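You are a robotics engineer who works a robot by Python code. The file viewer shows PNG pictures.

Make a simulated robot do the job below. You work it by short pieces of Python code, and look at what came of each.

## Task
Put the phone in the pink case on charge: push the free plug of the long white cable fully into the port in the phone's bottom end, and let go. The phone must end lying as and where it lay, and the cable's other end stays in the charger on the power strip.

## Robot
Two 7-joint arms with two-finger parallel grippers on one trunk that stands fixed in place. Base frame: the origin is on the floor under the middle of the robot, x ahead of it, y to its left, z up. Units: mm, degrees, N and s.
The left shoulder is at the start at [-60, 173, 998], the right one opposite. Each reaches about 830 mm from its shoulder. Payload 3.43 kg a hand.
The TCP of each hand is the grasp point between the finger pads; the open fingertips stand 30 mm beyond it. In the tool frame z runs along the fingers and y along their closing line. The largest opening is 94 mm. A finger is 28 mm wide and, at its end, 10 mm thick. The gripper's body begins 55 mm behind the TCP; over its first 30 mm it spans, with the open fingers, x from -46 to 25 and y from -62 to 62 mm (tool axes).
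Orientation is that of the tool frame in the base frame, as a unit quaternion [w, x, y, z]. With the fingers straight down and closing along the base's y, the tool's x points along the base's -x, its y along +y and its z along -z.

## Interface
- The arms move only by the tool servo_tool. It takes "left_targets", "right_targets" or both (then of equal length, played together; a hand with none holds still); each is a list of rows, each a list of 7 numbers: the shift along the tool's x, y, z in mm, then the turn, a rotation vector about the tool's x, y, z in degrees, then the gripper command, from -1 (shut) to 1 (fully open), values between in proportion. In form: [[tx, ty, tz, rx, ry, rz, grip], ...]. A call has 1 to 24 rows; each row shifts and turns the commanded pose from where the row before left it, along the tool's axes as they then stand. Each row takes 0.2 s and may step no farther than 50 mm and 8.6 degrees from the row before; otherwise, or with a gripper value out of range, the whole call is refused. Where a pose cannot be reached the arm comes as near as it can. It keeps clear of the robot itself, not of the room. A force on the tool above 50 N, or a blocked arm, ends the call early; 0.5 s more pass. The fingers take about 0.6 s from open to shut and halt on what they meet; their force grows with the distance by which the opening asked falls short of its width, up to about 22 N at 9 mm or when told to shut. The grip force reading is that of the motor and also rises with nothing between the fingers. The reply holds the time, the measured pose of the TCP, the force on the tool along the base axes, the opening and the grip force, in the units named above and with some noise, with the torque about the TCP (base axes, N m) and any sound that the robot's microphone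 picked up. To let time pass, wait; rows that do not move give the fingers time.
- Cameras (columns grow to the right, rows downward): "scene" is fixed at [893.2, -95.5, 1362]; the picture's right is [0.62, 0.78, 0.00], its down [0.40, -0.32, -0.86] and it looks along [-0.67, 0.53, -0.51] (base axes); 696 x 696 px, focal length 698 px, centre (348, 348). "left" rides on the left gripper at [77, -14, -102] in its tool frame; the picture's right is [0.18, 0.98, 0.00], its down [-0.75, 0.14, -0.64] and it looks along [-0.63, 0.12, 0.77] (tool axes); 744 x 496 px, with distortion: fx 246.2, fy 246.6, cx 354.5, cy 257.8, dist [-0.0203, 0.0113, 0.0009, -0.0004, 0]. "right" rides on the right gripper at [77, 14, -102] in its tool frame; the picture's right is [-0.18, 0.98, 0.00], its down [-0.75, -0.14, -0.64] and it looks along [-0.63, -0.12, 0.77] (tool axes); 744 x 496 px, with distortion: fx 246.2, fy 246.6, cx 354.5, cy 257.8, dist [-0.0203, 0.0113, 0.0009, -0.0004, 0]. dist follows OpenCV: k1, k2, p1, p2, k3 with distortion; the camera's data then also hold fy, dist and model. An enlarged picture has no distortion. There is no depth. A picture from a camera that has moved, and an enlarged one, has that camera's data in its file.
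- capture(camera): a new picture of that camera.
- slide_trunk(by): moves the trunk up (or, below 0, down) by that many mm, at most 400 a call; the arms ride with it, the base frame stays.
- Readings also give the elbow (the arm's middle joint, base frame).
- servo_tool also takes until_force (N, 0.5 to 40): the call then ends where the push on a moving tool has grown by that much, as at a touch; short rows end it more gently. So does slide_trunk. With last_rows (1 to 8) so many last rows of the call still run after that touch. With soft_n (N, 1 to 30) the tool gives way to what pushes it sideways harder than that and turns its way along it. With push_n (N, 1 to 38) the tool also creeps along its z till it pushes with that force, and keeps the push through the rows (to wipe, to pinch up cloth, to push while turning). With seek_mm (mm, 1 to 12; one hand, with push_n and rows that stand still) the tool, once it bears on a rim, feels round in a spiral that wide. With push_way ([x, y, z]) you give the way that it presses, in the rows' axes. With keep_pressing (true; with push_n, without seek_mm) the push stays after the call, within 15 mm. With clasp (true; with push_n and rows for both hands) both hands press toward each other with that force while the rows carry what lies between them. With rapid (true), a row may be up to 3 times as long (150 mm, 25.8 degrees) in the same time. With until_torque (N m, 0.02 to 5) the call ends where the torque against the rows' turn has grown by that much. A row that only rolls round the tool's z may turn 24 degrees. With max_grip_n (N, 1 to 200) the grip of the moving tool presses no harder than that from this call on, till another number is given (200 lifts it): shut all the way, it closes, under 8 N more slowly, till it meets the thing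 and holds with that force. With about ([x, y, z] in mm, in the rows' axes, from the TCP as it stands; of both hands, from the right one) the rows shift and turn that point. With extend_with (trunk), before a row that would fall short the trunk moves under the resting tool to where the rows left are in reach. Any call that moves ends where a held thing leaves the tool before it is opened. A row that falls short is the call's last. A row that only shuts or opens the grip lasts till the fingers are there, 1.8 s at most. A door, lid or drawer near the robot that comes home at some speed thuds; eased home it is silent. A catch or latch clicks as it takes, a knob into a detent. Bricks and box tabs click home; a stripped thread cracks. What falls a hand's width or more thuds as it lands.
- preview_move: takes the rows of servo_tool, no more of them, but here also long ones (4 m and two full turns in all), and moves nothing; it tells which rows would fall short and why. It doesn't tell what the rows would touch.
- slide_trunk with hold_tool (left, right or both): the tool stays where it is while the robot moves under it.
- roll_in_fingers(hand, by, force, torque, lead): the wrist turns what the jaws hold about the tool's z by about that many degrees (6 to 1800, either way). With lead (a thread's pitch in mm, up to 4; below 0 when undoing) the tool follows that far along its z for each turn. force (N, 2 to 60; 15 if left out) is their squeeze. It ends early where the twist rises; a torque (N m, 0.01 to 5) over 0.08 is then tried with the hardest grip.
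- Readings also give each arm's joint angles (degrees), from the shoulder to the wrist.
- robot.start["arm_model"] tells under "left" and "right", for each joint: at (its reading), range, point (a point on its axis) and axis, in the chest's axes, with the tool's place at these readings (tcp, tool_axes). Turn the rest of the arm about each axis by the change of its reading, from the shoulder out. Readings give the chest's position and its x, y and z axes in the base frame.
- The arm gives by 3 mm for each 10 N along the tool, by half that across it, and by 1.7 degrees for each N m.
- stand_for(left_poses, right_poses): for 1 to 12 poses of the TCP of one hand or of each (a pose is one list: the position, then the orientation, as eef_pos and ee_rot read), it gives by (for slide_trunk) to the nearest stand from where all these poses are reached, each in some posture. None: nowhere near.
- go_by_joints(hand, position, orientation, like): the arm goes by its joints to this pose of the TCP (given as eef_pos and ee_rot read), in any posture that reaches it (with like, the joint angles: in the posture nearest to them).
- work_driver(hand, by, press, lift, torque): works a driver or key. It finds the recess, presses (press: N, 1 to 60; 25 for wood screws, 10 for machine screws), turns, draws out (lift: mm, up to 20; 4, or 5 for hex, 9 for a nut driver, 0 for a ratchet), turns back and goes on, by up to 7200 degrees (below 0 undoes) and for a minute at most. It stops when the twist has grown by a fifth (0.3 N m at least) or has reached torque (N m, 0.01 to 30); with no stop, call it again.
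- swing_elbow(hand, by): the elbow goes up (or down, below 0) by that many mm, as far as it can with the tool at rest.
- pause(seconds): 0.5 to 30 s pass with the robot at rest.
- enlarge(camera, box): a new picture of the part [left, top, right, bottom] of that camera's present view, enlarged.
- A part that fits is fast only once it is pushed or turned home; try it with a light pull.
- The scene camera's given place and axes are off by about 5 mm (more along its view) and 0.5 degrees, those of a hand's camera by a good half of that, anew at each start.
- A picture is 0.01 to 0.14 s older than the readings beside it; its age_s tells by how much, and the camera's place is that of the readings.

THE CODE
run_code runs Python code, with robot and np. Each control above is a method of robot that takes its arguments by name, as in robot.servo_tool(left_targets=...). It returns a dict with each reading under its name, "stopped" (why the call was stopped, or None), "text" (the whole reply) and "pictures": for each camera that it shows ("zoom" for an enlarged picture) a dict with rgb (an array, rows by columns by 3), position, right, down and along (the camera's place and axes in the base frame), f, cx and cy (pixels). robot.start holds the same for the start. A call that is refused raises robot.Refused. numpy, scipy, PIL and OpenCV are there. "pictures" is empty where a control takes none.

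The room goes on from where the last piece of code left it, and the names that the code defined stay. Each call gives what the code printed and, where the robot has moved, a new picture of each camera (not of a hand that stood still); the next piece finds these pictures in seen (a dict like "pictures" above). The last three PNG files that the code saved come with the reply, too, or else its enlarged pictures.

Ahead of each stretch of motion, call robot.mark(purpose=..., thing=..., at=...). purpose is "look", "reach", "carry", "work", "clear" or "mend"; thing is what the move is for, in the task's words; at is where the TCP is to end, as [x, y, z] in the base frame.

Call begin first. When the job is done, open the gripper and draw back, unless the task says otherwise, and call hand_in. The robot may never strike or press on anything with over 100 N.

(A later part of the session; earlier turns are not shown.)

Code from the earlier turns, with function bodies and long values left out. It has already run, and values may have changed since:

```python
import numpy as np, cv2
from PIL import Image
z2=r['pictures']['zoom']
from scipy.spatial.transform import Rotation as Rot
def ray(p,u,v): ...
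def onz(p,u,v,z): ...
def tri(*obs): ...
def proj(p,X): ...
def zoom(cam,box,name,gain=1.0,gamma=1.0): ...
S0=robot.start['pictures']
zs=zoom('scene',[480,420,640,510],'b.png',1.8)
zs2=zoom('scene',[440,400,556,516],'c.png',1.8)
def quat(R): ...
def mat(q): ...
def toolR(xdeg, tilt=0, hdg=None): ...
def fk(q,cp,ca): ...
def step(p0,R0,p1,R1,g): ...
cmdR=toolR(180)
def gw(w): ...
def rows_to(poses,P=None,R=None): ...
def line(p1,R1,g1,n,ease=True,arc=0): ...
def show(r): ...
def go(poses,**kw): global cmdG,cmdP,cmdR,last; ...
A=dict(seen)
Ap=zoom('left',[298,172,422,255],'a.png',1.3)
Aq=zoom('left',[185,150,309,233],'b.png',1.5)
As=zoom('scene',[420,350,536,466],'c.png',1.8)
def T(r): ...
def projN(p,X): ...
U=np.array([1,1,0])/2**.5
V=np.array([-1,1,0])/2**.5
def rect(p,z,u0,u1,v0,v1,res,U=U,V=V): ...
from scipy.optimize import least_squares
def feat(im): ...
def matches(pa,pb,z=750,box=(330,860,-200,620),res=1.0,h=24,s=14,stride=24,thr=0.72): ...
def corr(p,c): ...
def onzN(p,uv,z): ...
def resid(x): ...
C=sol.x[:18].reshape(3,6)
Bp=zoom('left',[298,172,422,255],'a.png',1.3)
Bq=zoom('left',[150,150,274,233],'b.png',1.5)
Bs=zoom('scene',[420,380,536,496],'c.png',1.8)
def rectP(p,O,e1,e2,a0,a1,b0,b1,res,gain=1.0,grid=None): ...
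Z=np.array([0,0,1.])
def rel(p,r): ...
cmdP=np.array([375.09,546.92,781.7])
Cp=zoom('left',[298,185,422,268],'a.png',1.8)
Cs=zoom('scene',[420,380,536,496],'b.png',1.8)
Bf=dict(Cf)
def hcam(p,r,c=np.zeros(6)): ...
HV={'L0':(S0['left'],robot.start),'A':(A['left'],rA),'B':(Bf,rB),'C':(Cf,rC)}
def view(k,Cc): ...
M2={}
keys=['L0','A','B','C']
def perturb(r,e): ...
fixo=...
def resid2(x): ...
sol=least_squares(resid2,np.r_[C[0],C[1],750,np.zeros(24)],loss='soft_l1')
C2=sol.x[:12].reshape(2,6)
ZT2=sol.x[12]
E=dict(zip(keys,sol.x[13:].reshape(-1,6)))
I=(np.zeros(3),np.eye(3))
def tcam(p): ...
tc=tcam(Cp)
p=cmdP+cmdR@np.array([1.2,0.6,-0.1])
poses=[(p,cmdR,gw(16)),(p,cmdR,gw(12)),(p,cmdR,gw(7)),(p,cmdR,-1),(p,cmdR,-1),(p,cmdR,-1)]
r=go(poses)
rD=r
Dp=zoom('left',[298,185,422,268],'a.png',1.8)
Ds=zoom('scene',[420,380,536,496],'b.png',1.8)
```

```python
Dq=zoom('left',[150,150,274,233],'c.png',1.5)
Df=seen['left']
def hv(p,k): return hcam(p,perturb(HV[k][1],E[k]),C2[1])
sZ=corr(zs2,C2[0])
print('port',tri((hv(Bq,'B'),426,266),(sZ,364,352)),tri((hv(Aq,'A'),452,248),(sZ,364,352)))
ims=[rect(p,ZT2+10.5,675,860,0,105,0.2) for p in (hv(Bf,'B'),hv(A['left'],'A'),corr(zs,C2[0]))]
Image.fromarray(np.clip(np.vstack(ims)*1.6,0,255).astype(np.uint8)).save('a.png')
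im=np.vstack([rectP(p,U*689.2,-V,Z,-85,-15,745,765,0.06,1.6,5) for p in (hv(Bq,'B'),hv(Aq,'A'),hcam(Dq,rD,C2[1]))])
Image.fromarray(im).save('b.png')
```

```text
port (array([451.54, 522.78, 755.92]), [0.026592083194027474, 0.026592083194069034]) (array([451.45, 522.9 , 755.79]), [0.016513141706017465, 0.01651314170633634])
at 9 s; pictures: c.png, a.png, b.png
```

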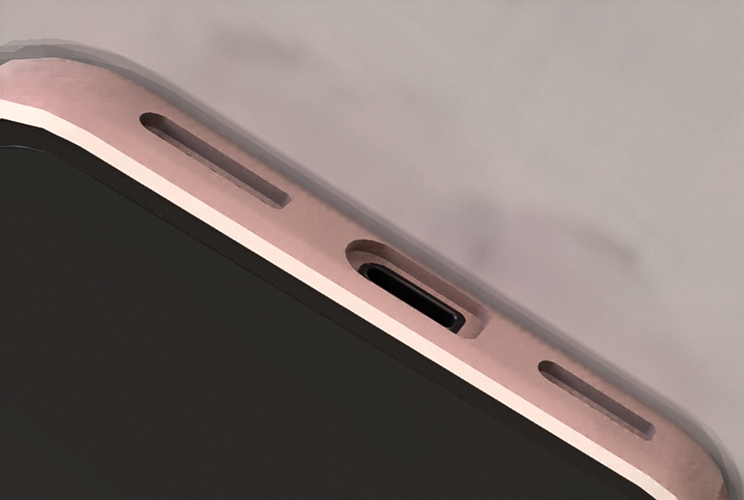

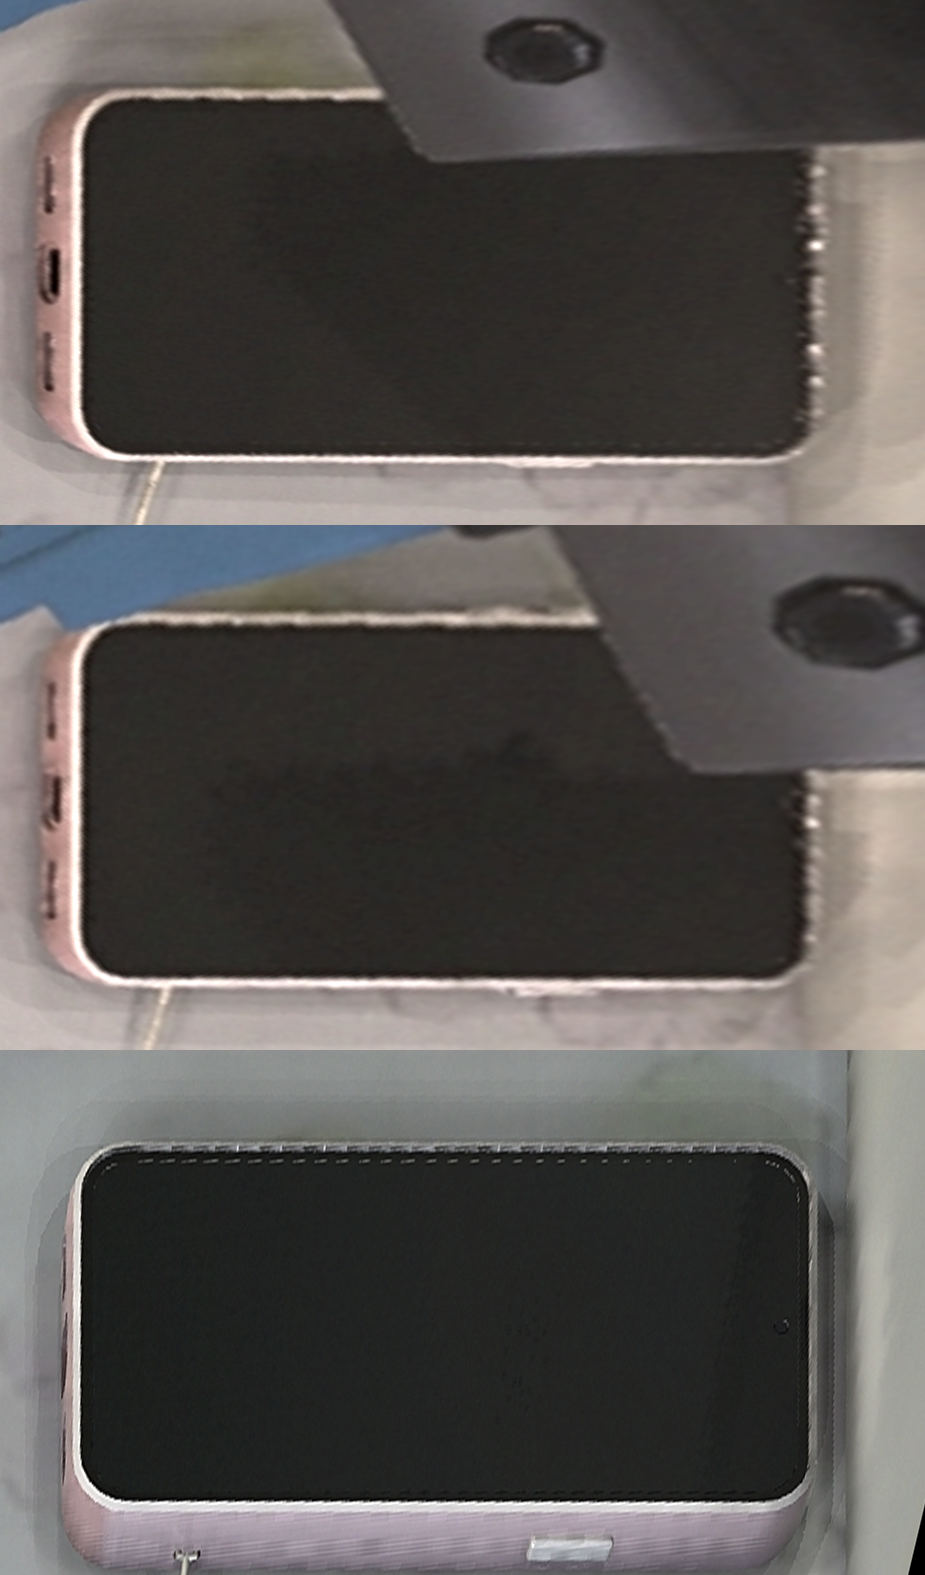

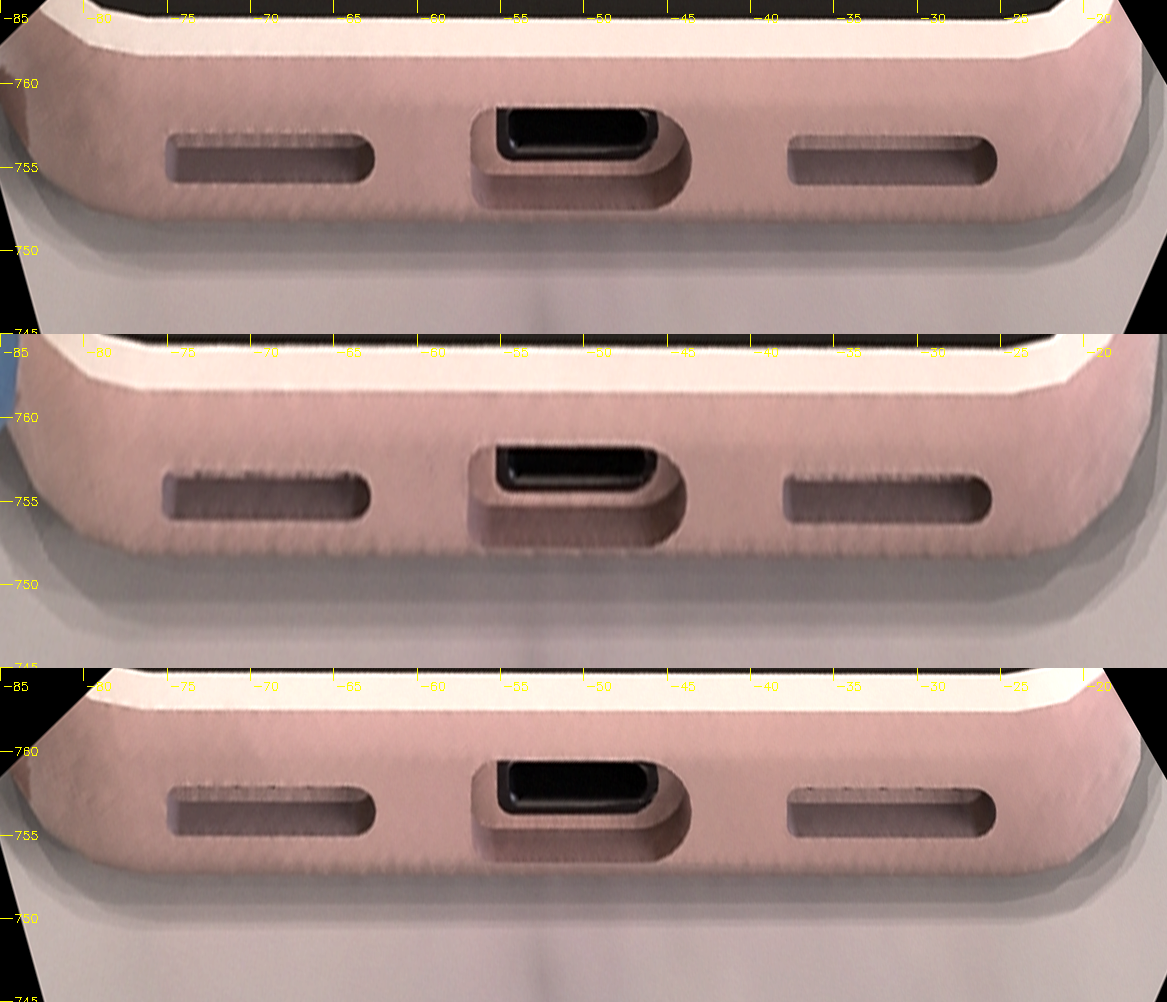

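```python
tgt=657.7*U+50.3*V+np.array([0,0,784.6])
tc_=tgt+np.array([-0.2,0.6,-0.4])
poses=line(tc_,toolR(225.1),-1,10,arc=12)
poses=[(cmdP+[0,0,3],cmdR,-1)]+poses
print(robot.preview_move(left_targets=rows_to(poses))['text'])
robot.mark(purpose='carry',thing='free plug of the long white cable',at=[float(a) for a in tgt])
r=go(poses);rE=r
def looks():
    a=zoom('left',[298,185,422,268],'a.png',1.8)
    b=zoom('scene',[440,400,556,516],'b.png',1.8)
    return a,b
Ep,Es=looks()
def uvz(p): p=np.array(p);return np.array([p@U,p@V,p[2]])
print(uvz(r['left_eef_pos']))
```

```text
every row is in reach
t 11.5 stopped stopped in row 11 (left hand): the held thing left the tool; the commanded pose is now the measured one pos [430.1, 500.7, 782.1] cmd [429.3  501.23 784.2 ] xdeg 225.03 z [-0.04  0.11] F [0.5, -0.1, -0.8] M [0.01, 0.0, -0.03] w 0.1 gf 16.9
   q [30.4, 48.4, 0.2, 51.6, -14.6, 62.9, 18.0] chest [-89.9, 0.7, 1002.4]
[658.17  49.92 782.1 ]
at 11 s; pictures: scene, left, a.png, b.png
```

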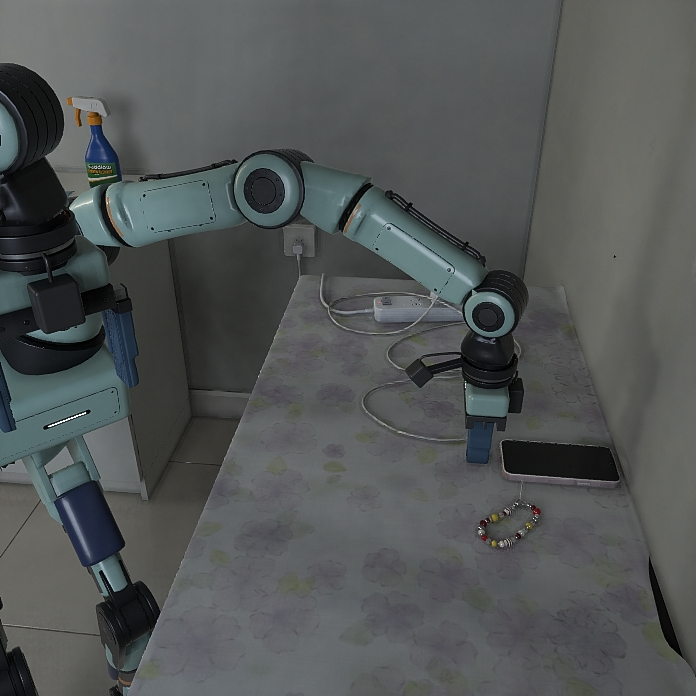

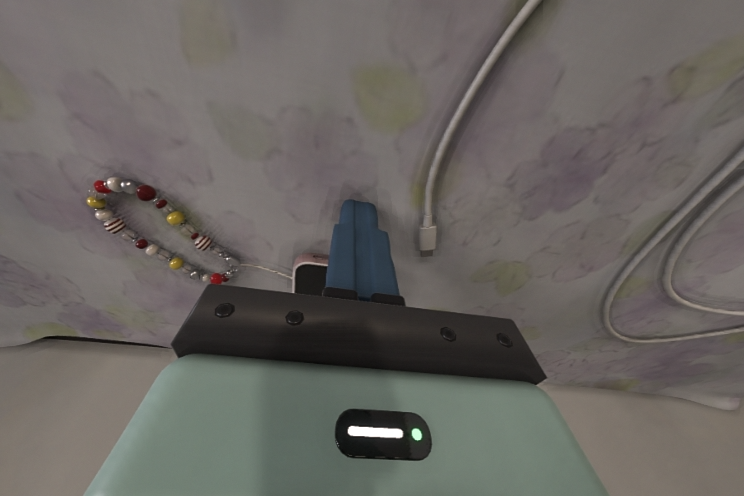

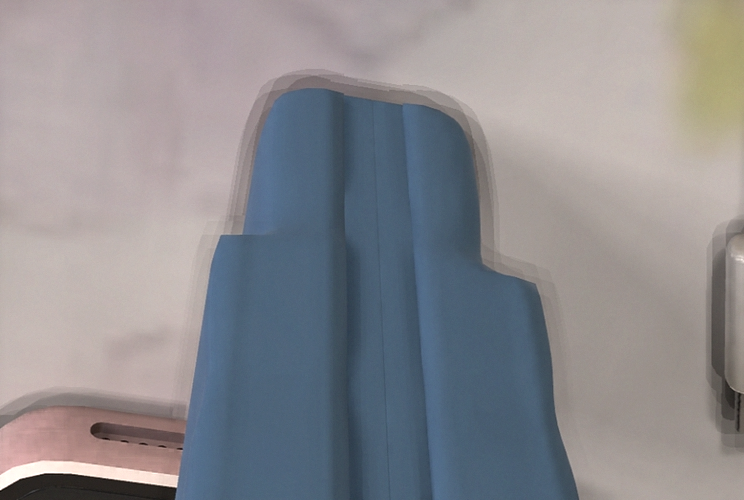

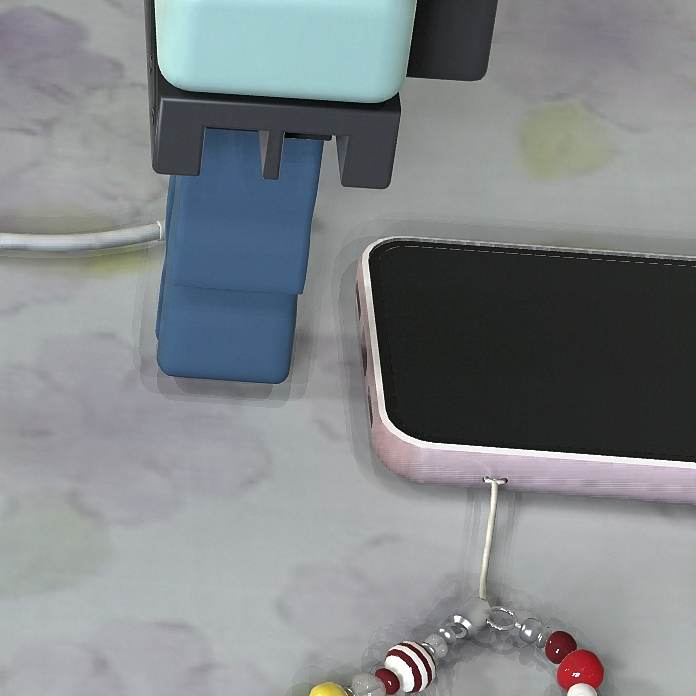

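```python
Ef=seen['left'];EsF=seen['scene']
Eq=zoom('left',[370,190,494,273],'a.png',1.8)
HV['D']=(Df,rD);HV['E']=(Ef,rE)
keys=['L0','A','B','C','D','E']
def view2(k): return corr(S0['scene'],C2[0]) if k=='scene' else hcam(*HV[k],C2[1])
for a,b in [('scene','D'),('scene','E'),('A','D'),('A','E'),('B','E'),('C','D'),('D','E')]:
    fine=a!='scene'
    m=matches(view2(a),view2(b),z=ZT2,box=(450,850,-120,350),res=0.5 if fine else 1,h=24 if fine else 18,s=8,stride=24 if fine else 18,thr=0.7)
    M2[a,b]=m;print(a,b,len(m),np.median([x[3] for x in m],0),np.std([x[3] for x in m],0))
Image.fromarray(np.clip(np.hstack([Ds['rgb'][200:400,200:440],Cs['rgb'][200:400,200:440],z2['rgb'][200:400,200:440]])*2.,0,255).astype(np.uint8)).resize((1440,400),Image.BICUBIC).save('b.png')
```

```text
scene D 39 [0.1  0.38 0.  ] [0.54 0.47 0.  ]
scene E 54 [ 0.49 -1.07  0.  ] [1.04 1.35 0.  ]
A D 140 [0.98 0.66 0.  ] [0.47 0.43 0.  ]
A E 85 [1.11 0.08 0.  ] [1.11 0.87 0.  ]
B E 50 [ 0.08 -0.46  0.  ] [0.46 0.4  0.  ]
C D 174 [-1.11  0.25  0.  ] [0.51 0.38 0.  ]
D E 61 [ 0.74 -1.05  0.  ] [0.76 0.72 0.  ]
at 11 s; pictures: a.png, b.png
```

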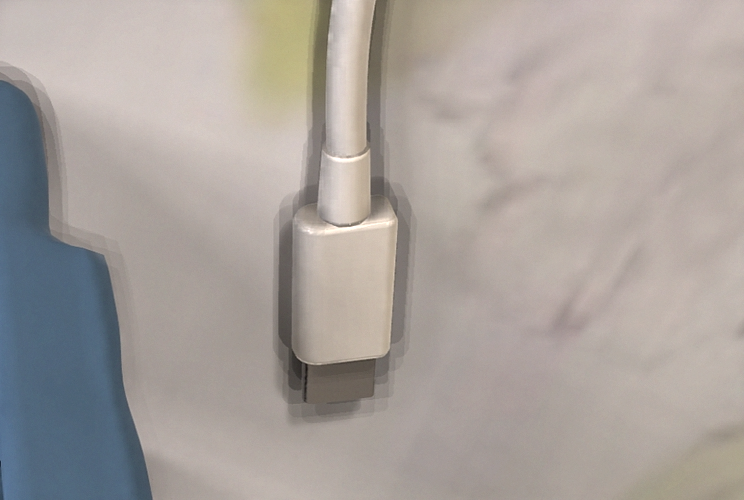

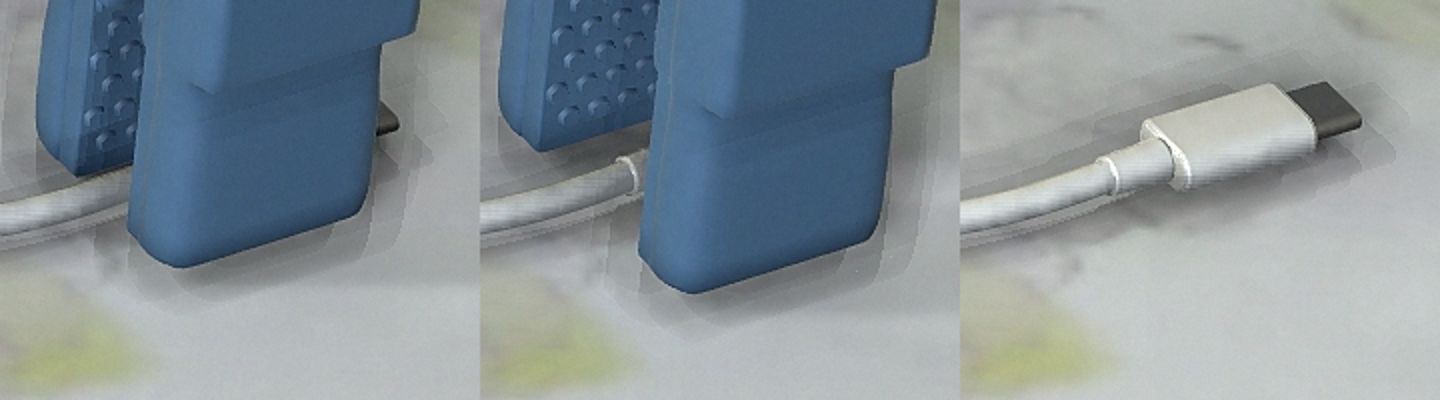

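```python
fixo+= [('D',Dp,[14,5.1,30],(429,111),1),('D',Dp,[14,-5.1,30],(316,89),1),('D',Ds,[14,5.1,30],(239.5,288),0)]
sol=least_squares(resid2,np.r_[C2[0],C2[1],751,np.zeros(6*len(keys))],loss='soft_l1')
C2=sol.x[:12].reshape(2,6);ZT2=sol.x[12];E=dict(zip(keys,sol.x[13:].reshape(-1,6)))
print(C2,ZT2,np.median(np.abs(sol.fun)))
for k in keys: print(k,E[k],'tip above table',HV[k][1]['left_eef_pos'][2]+E[k][2]-30-ZT2, 'reported cam z-TCP',HV[k][0]['position'][2]-HV[k][1]['left_eef_pos'][2])
n=len(fixo)*2;print(sol.fun[-(n+12+6*len(keys)):-(12+6*len(keys))].reshape(-1,2))
cEq=hv(Eq,'E')
Image.fromarray(rectP(cEq,[0,0,ZT2+2.6],U,V,630,700,75,120,0.07,1.8,5)).save('a.png')
```

```text
[[ 3.09 -1.24  3.86  0.15  0.12 -0.05]
 [-0.93 -1.83 -4.02 -0.03 -0.05  0.32]] 751.1987937006305 0.15139348735999647
L0 [ 1.93 -0.06 -0.27 -0.05 -0.06  0.05] tip above table 195.1327925969323 reported cam z-TCP 102.10000000000002
A [ 0.68  0.74 -0.8   0.02 -0.03 -0.03] tip above table 53.59726138252984 reported cam z-TCP 100.5
B [-0.45  0.04  0.31 -0.06  0.07 -0.01] tip above table 4.611025166966556 reported cam z-TCP 97.79999999999995
C [-0.96 -0.11  0.21 -0.03  0.01 -0.05] tip above table 0.8119921508043717 reported cam z-TCP 101.5
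D [-0.19 -0.1  -0.31  0.01 -0.01 -0.03] tip above table 0.7863621191156653 reported cam z-TCP 101.5
E [ 0.06 -0.25  1.3   0.12  0.02  0.02] tip above table 2.199714170567745 reported cam z-TCP 102.0
[[-2.61 -0.23]
 [-2.18 -2.83]
 [ 0.94  0.96]
 [-2.27 -0.55]
 [ 0.77  1.42]
 [-1.88 -2.61]
 [-2.33 -0.52]
 [ 1.03  1.43]
 [-1.23 -0.97]
 [-0.41  0.09]
 [-2.18 -0.78]
 [-3.35 -0.4 ]
 [ 0.82  1.38]
 [-1.43 -0.24]]
at 11 s; pictures: a.png
```

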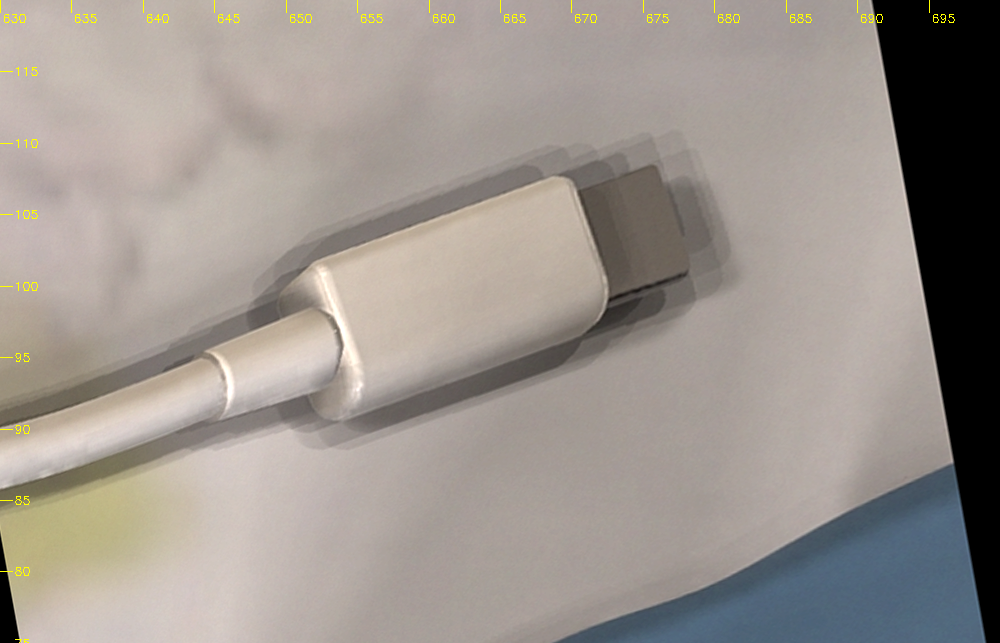

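```python
REF={k:hv(HV[k][0],k) for k in 'ABDE'}
def locate(p,r,verbose=True):
    cam=hcam(p,r,C2[1]);ms=[]
    for k,ref in REF.items():
        for a,b,Xa,dX in matches(ref,cam,z=ZT2,box=(450,800,-120,300),res=0.5,h=24,s=8,stride=20,thr=0.75): ms.append((Xa,b))
    X=np.array([m[0] for m in ms]);uv=np.array([m[1] for m in ms])
    def f(e):
        return np.r_[((onzN(hcam(p,perturb(r,e),C2[1]),uv,ZT2)-X)[:,:2]/0.4).ravel(),e/[1.5,1.5,1.5,.06,.06,.1]]
    s=least_squares(f,np.zeros(6),loss='soft_l1');PR=perturb(r,s.x)
    if verbose: print('locate n',len(ms),'err',s.x,'uvz',uvz(PR[0]),'tip h %.2f'%(PR[0][2]-30-ZT2),'res %.2f'%(np.median(np.abs(s.fun))*.4))
    return PR
PE,RE=perturb(rE,E['E'])
cmdP=PE.copy();cmdR=mat(rE['left_ee_rot']);cmdG=-1
tgt=651.9*U+95.3*V+np.array([0,0,785.0])
R1=toolR(244.4)
poses=[]
for s,h,g in [(0.0,7,4),(0.15,13,12),(0.45,15,20),(0.78,15,23),(0.97,12,23),(1,6,23),(1,2,23),(1,0,23)]:
    p=cmdP+(tgt-cmdP)*s;p[2]=785+h
    poses.append((p,cmdR@Rot.from_rotvec(Rot.from_matrix(cmdR.T@R1).as_rotvec()*s).as_matrix(),gw(g)))
robot.mark(purpose='mend',thing='free plug of the long white cable',at=[float(tgt[0]),float(tgt[1]),781.0])
r=go(poses);rF=r
Fp,Fs=looks()
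Ff=robot.capture(camera='left')['pictures']['left']
PF=locate(Ff,rF)
def toolview(p,PR,z=2.6,name='c.png'):
    P,R=PR;O=np.r_[P[:2],ZT2+z]
    Image.fromarray(rectP(hcam(p,PR,C2[1]),O,-R[:,0],R[:,1],-22,32,-16,16,0.06,2.0,2)).save(name)
toolview(Fp,PF)
```

```text
t 13.4 stopped None pos [394.6, 528.8, 783.3] cmd [393.58 528.35 785.  ] xdeg 244.42 z [-0.03  0.26] F [0.1, 0.0, -0.2] M [-0.02, 0.0, -0.01] w 22.9 gf 0.1
   q [33.1, 44.3, -3.5, 58.5, -10.5, 59.0, 31.9] chest [-89.9, 0.7, 1002.4]
locate n 595 err [-1.03 -0.22  0.74  0.    0.07  0.07] uvz [652.06  95.46 784.04] tip h 2.84 res 0.05
at 13 s; pictures: scene, left, a.png, b.png, c.png
```

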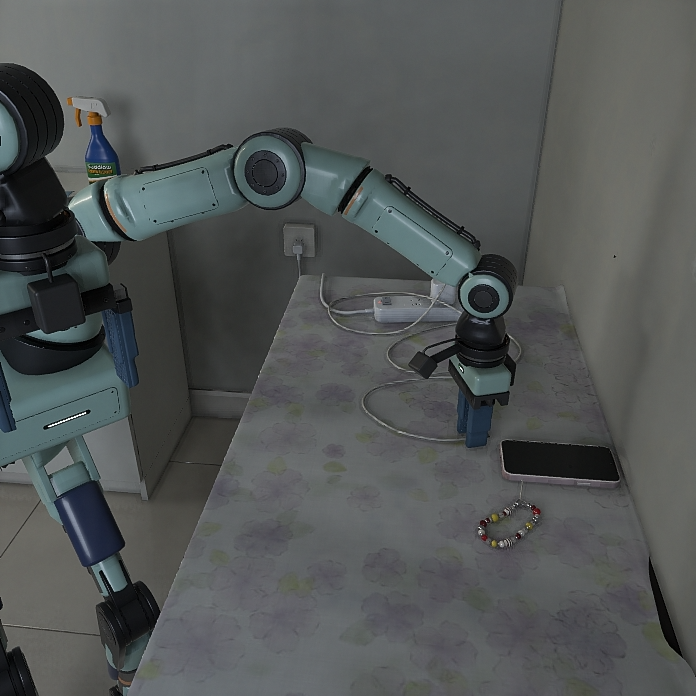

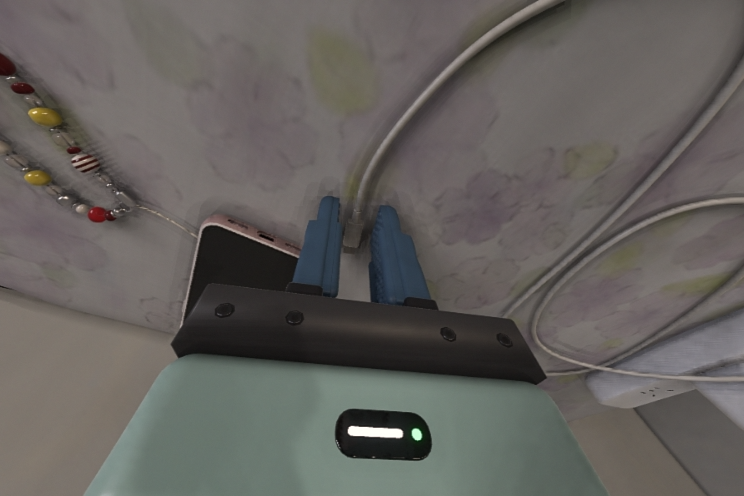

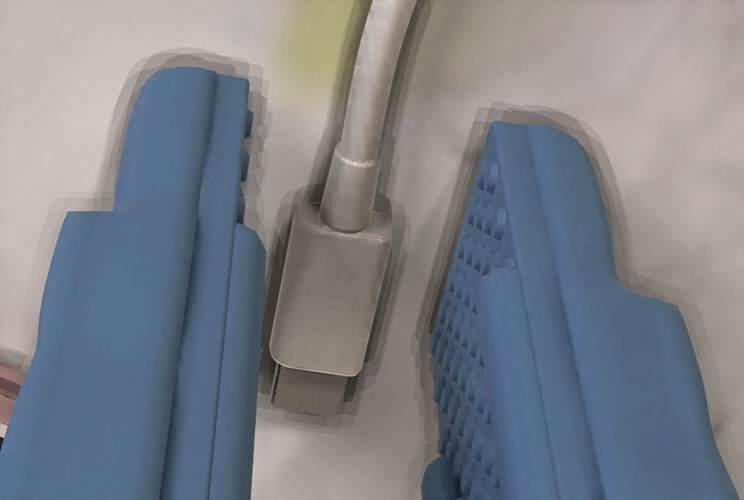

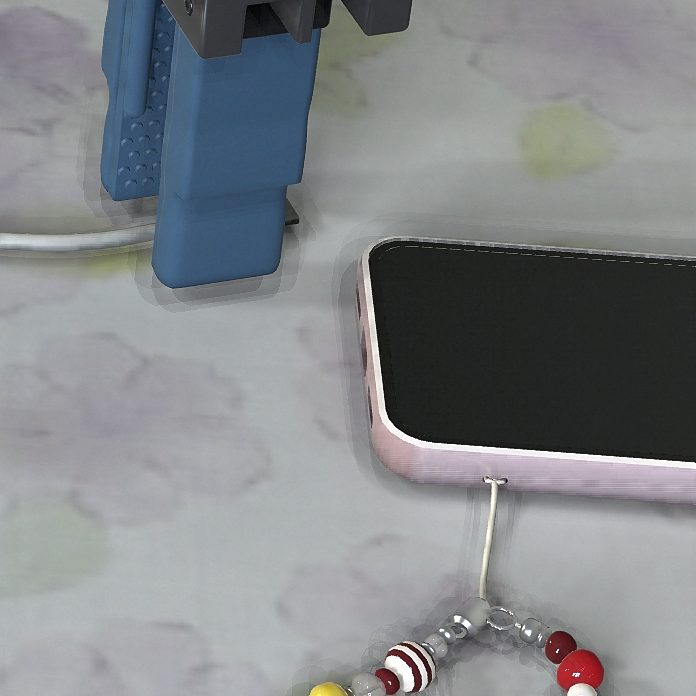

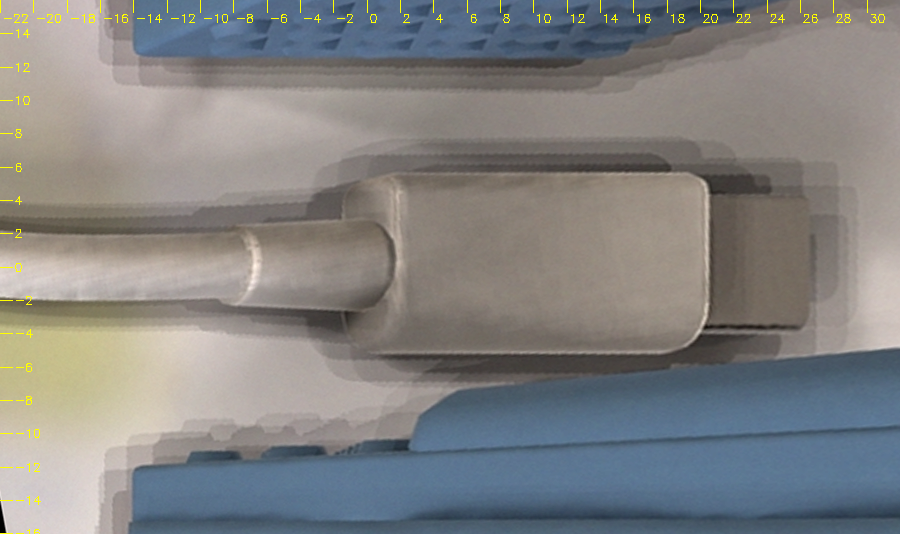

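```python
p=cmdP.copy()
poses=[(p+[0,0,-dz],cmdR,gw(w)) for dz,w in [(1.5,20),(2.6,18),(3.3,17),(3.8,17),(3.8,17),(3.8,17),(3.8,17)]]
r=go(poses);rG=r
Gf=robot.capture(camera='left')['pictures']['left']
PG=locate(Gf,rG)
Gp,Gs=looks();toolview(Gp,PG)
```

```text
t 15.3 stopped None pos [394.2, 528.6, 781.1] cmd [393.58 528.35 781.2 ] xdeg 244.42 z [-0.03  0.26] F [-0.9, -0.8, 1.8] M [-0.07, 0.0, -0.01] w 16.9 gf 0.4
   q [33.2, 44.5, -3.4, 58.4, -10.4, 58.8, 31.8] chest [-90.0, 0.6, 1002.4]
locate n 603 err [-0.66  0.02  0.79  0.04 -0.    0.05] uvz [652.06  95.51 781.89] tip h 0.69 res 0.07
at 15 s; pictures: scene, left, a.png, b.png, c.png
```

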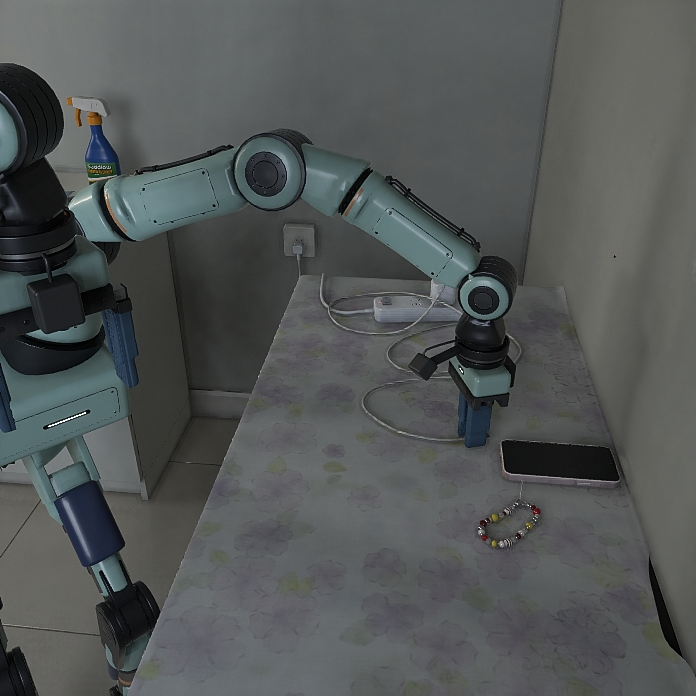

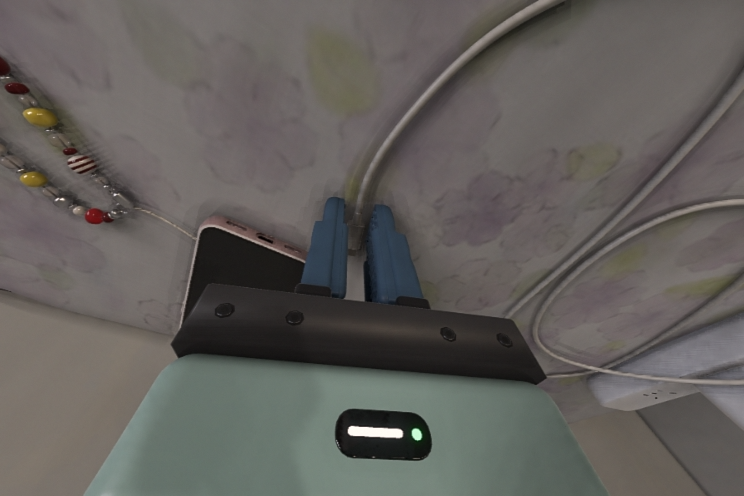

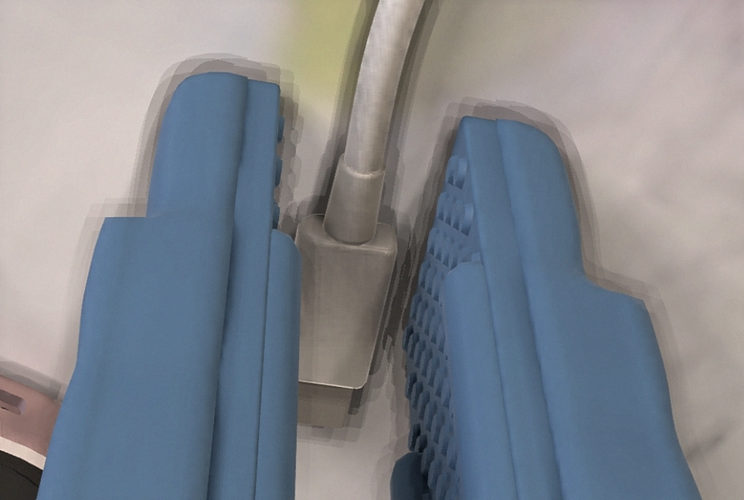

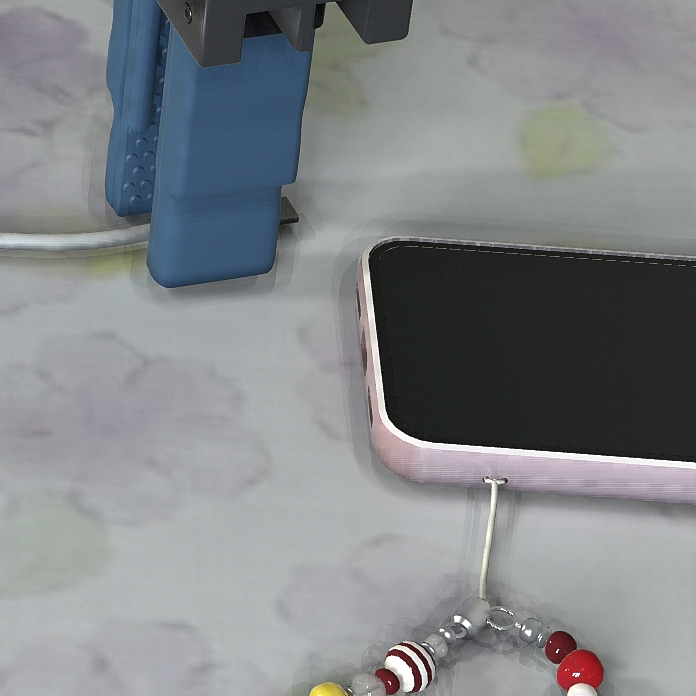

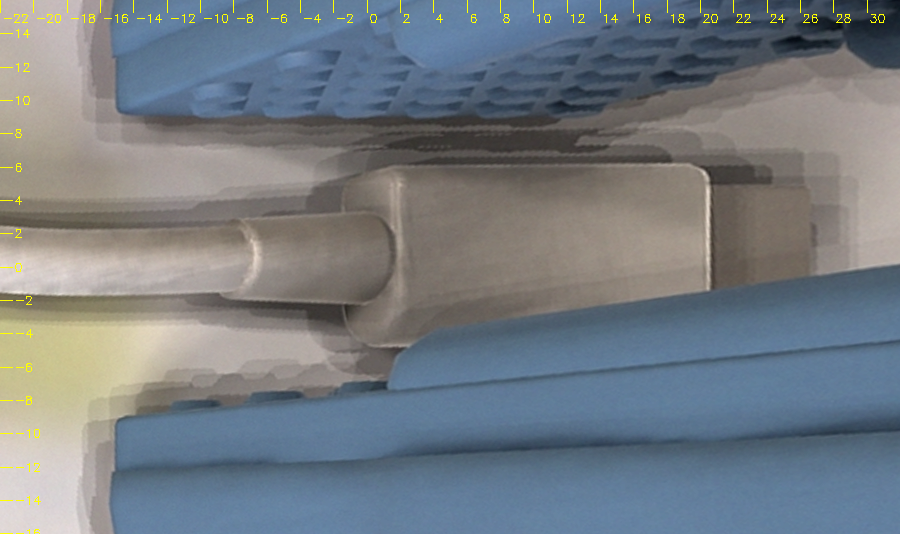

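```python
def crop(p,b,s=5,g=2.0): 
    return np.array(Image.fromarray(np.clip(p['rgb'][b[1]:b[3],b[0]:b[2]]*g,0,255).astype(np.uint8)).resize(((b[2]-b[0])*s,(b[3]-b[1])*s),Image.BICUBIC))
Image.fromarray(np.vstack([crop(Fs,(60,170,340,300),4),crop(Gs,(60,170,340,300),4)])).save('a.png')
O=np.r_[PF[0][:2],ZT2+2.6];R=PF[1]
ims=[rectP(c,O,-R[:,0],R[:,1],-24,32,-10,10,0.06,2.2,2) for c in (hv(Eq,'E'),hcam(Fp,PF,C2[1]),hcam(Gp,PG,C2[1]))]
Image.fromarray(np.vstack(ims)).save('b.png')
```

```text
at 15 s; pictures: a.png, b.png
```

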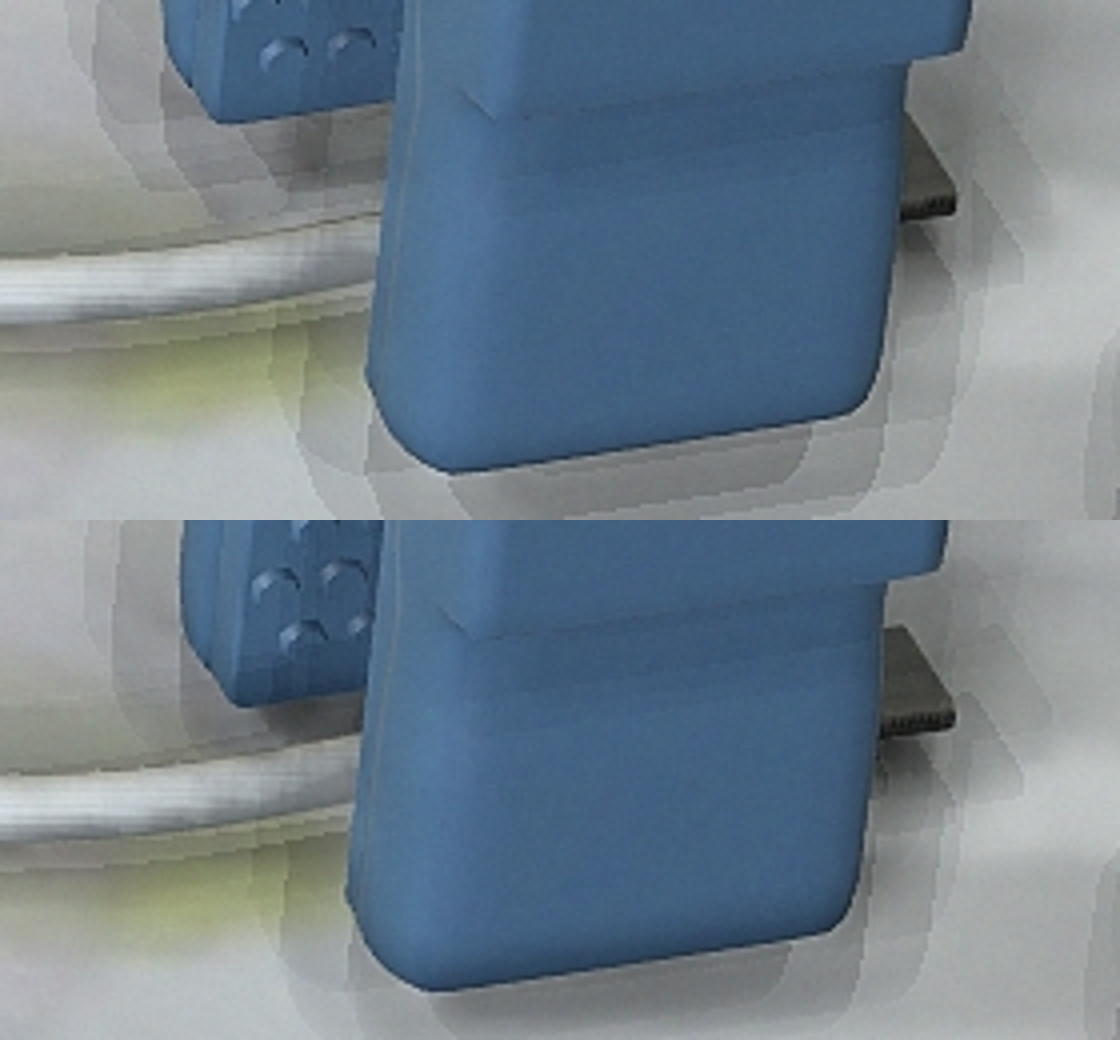

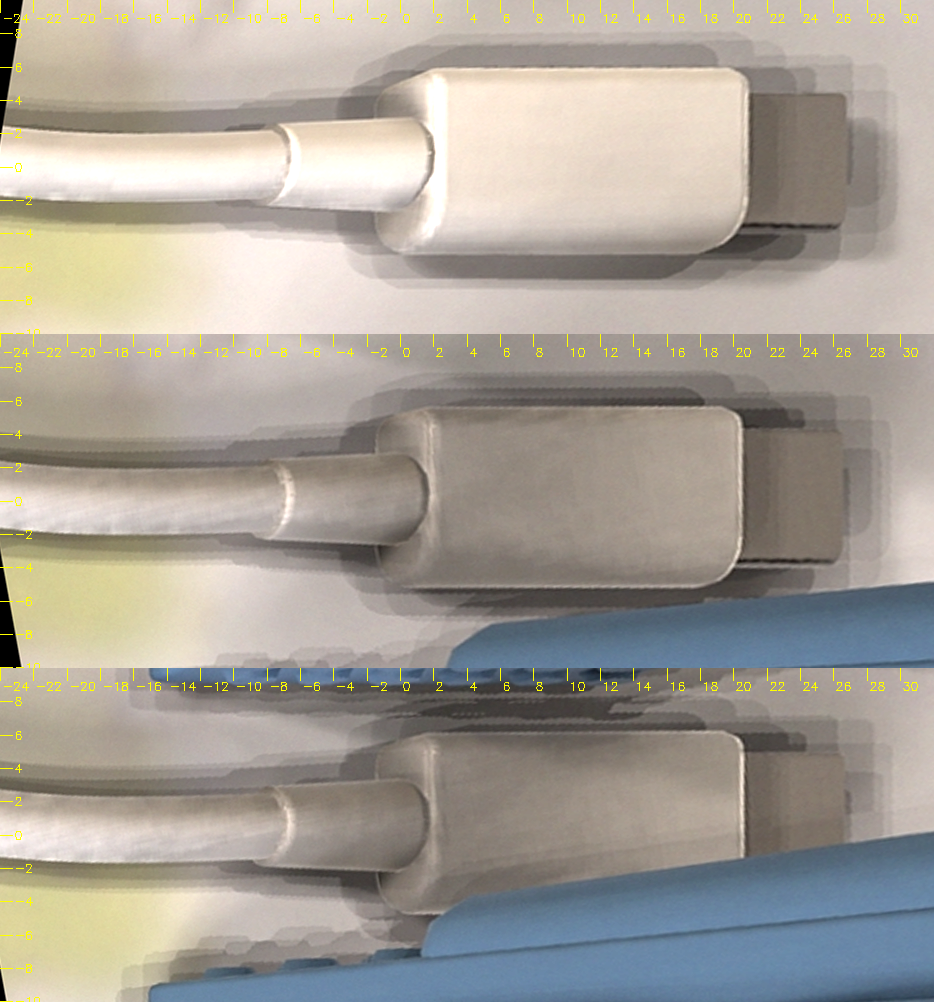

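```python
p=cmdP.copy()
r=go([(p,cmdR,-1)]*3,max_grip_n=10);rH=r
def state(r,tag=''):
    f=robot.capture(camera='left')['pictures']['left']
    PR=locate(f,r)
    a=robot.enlarge(camera='left',box=[298,185,422,268])['pictures']['zoom']
    b=robot.enlarge(camera='scene',box=[440,400,556,516])['pictures']['zoom']
    return dict(r=r,f=f,PR=PR,a=a,b=b)
def cmp(states,sb=(140,160,420,400)):
    top=np.hstack([crop(s['a'],(270,100,450,450),2,2.2) for s in states])
    Image.fromarray(top).save('a.png')
    Image.fromarray(np.hstack([crop(s['b'],sb,3,2.0) for s in states[-2:]])).save('b.png')
sG=dict(a=Gp,b=Gs);sH=state(r)
cmp([dict(a=Dp,b=Ds),sG,sH])
```

```text
t 16.5 stopped None pos [394.6, 528.8, 781.1] cmd [393.58 528.35 781.2 ] xdeg 244.42 z [-0.06  0.1 ] F [0.2, -0.5, 2.8] M [-0.04, 0.03, -0.01] w 9.9 gf 12.1
   q [33.2, 44.7, -3.4, 58.0, -10.3, 59.0, 31.7] chest [-90.1, 0.5, 1002.4]
locate n 604 err [-0.24 -0.55  1.35 -0.05 -0.01  0.  ] uvz [652.38  94.67 782.45] tip h 1.26 res 0.21
at 17 s; pictures: scene, left, a.png, b.png
```

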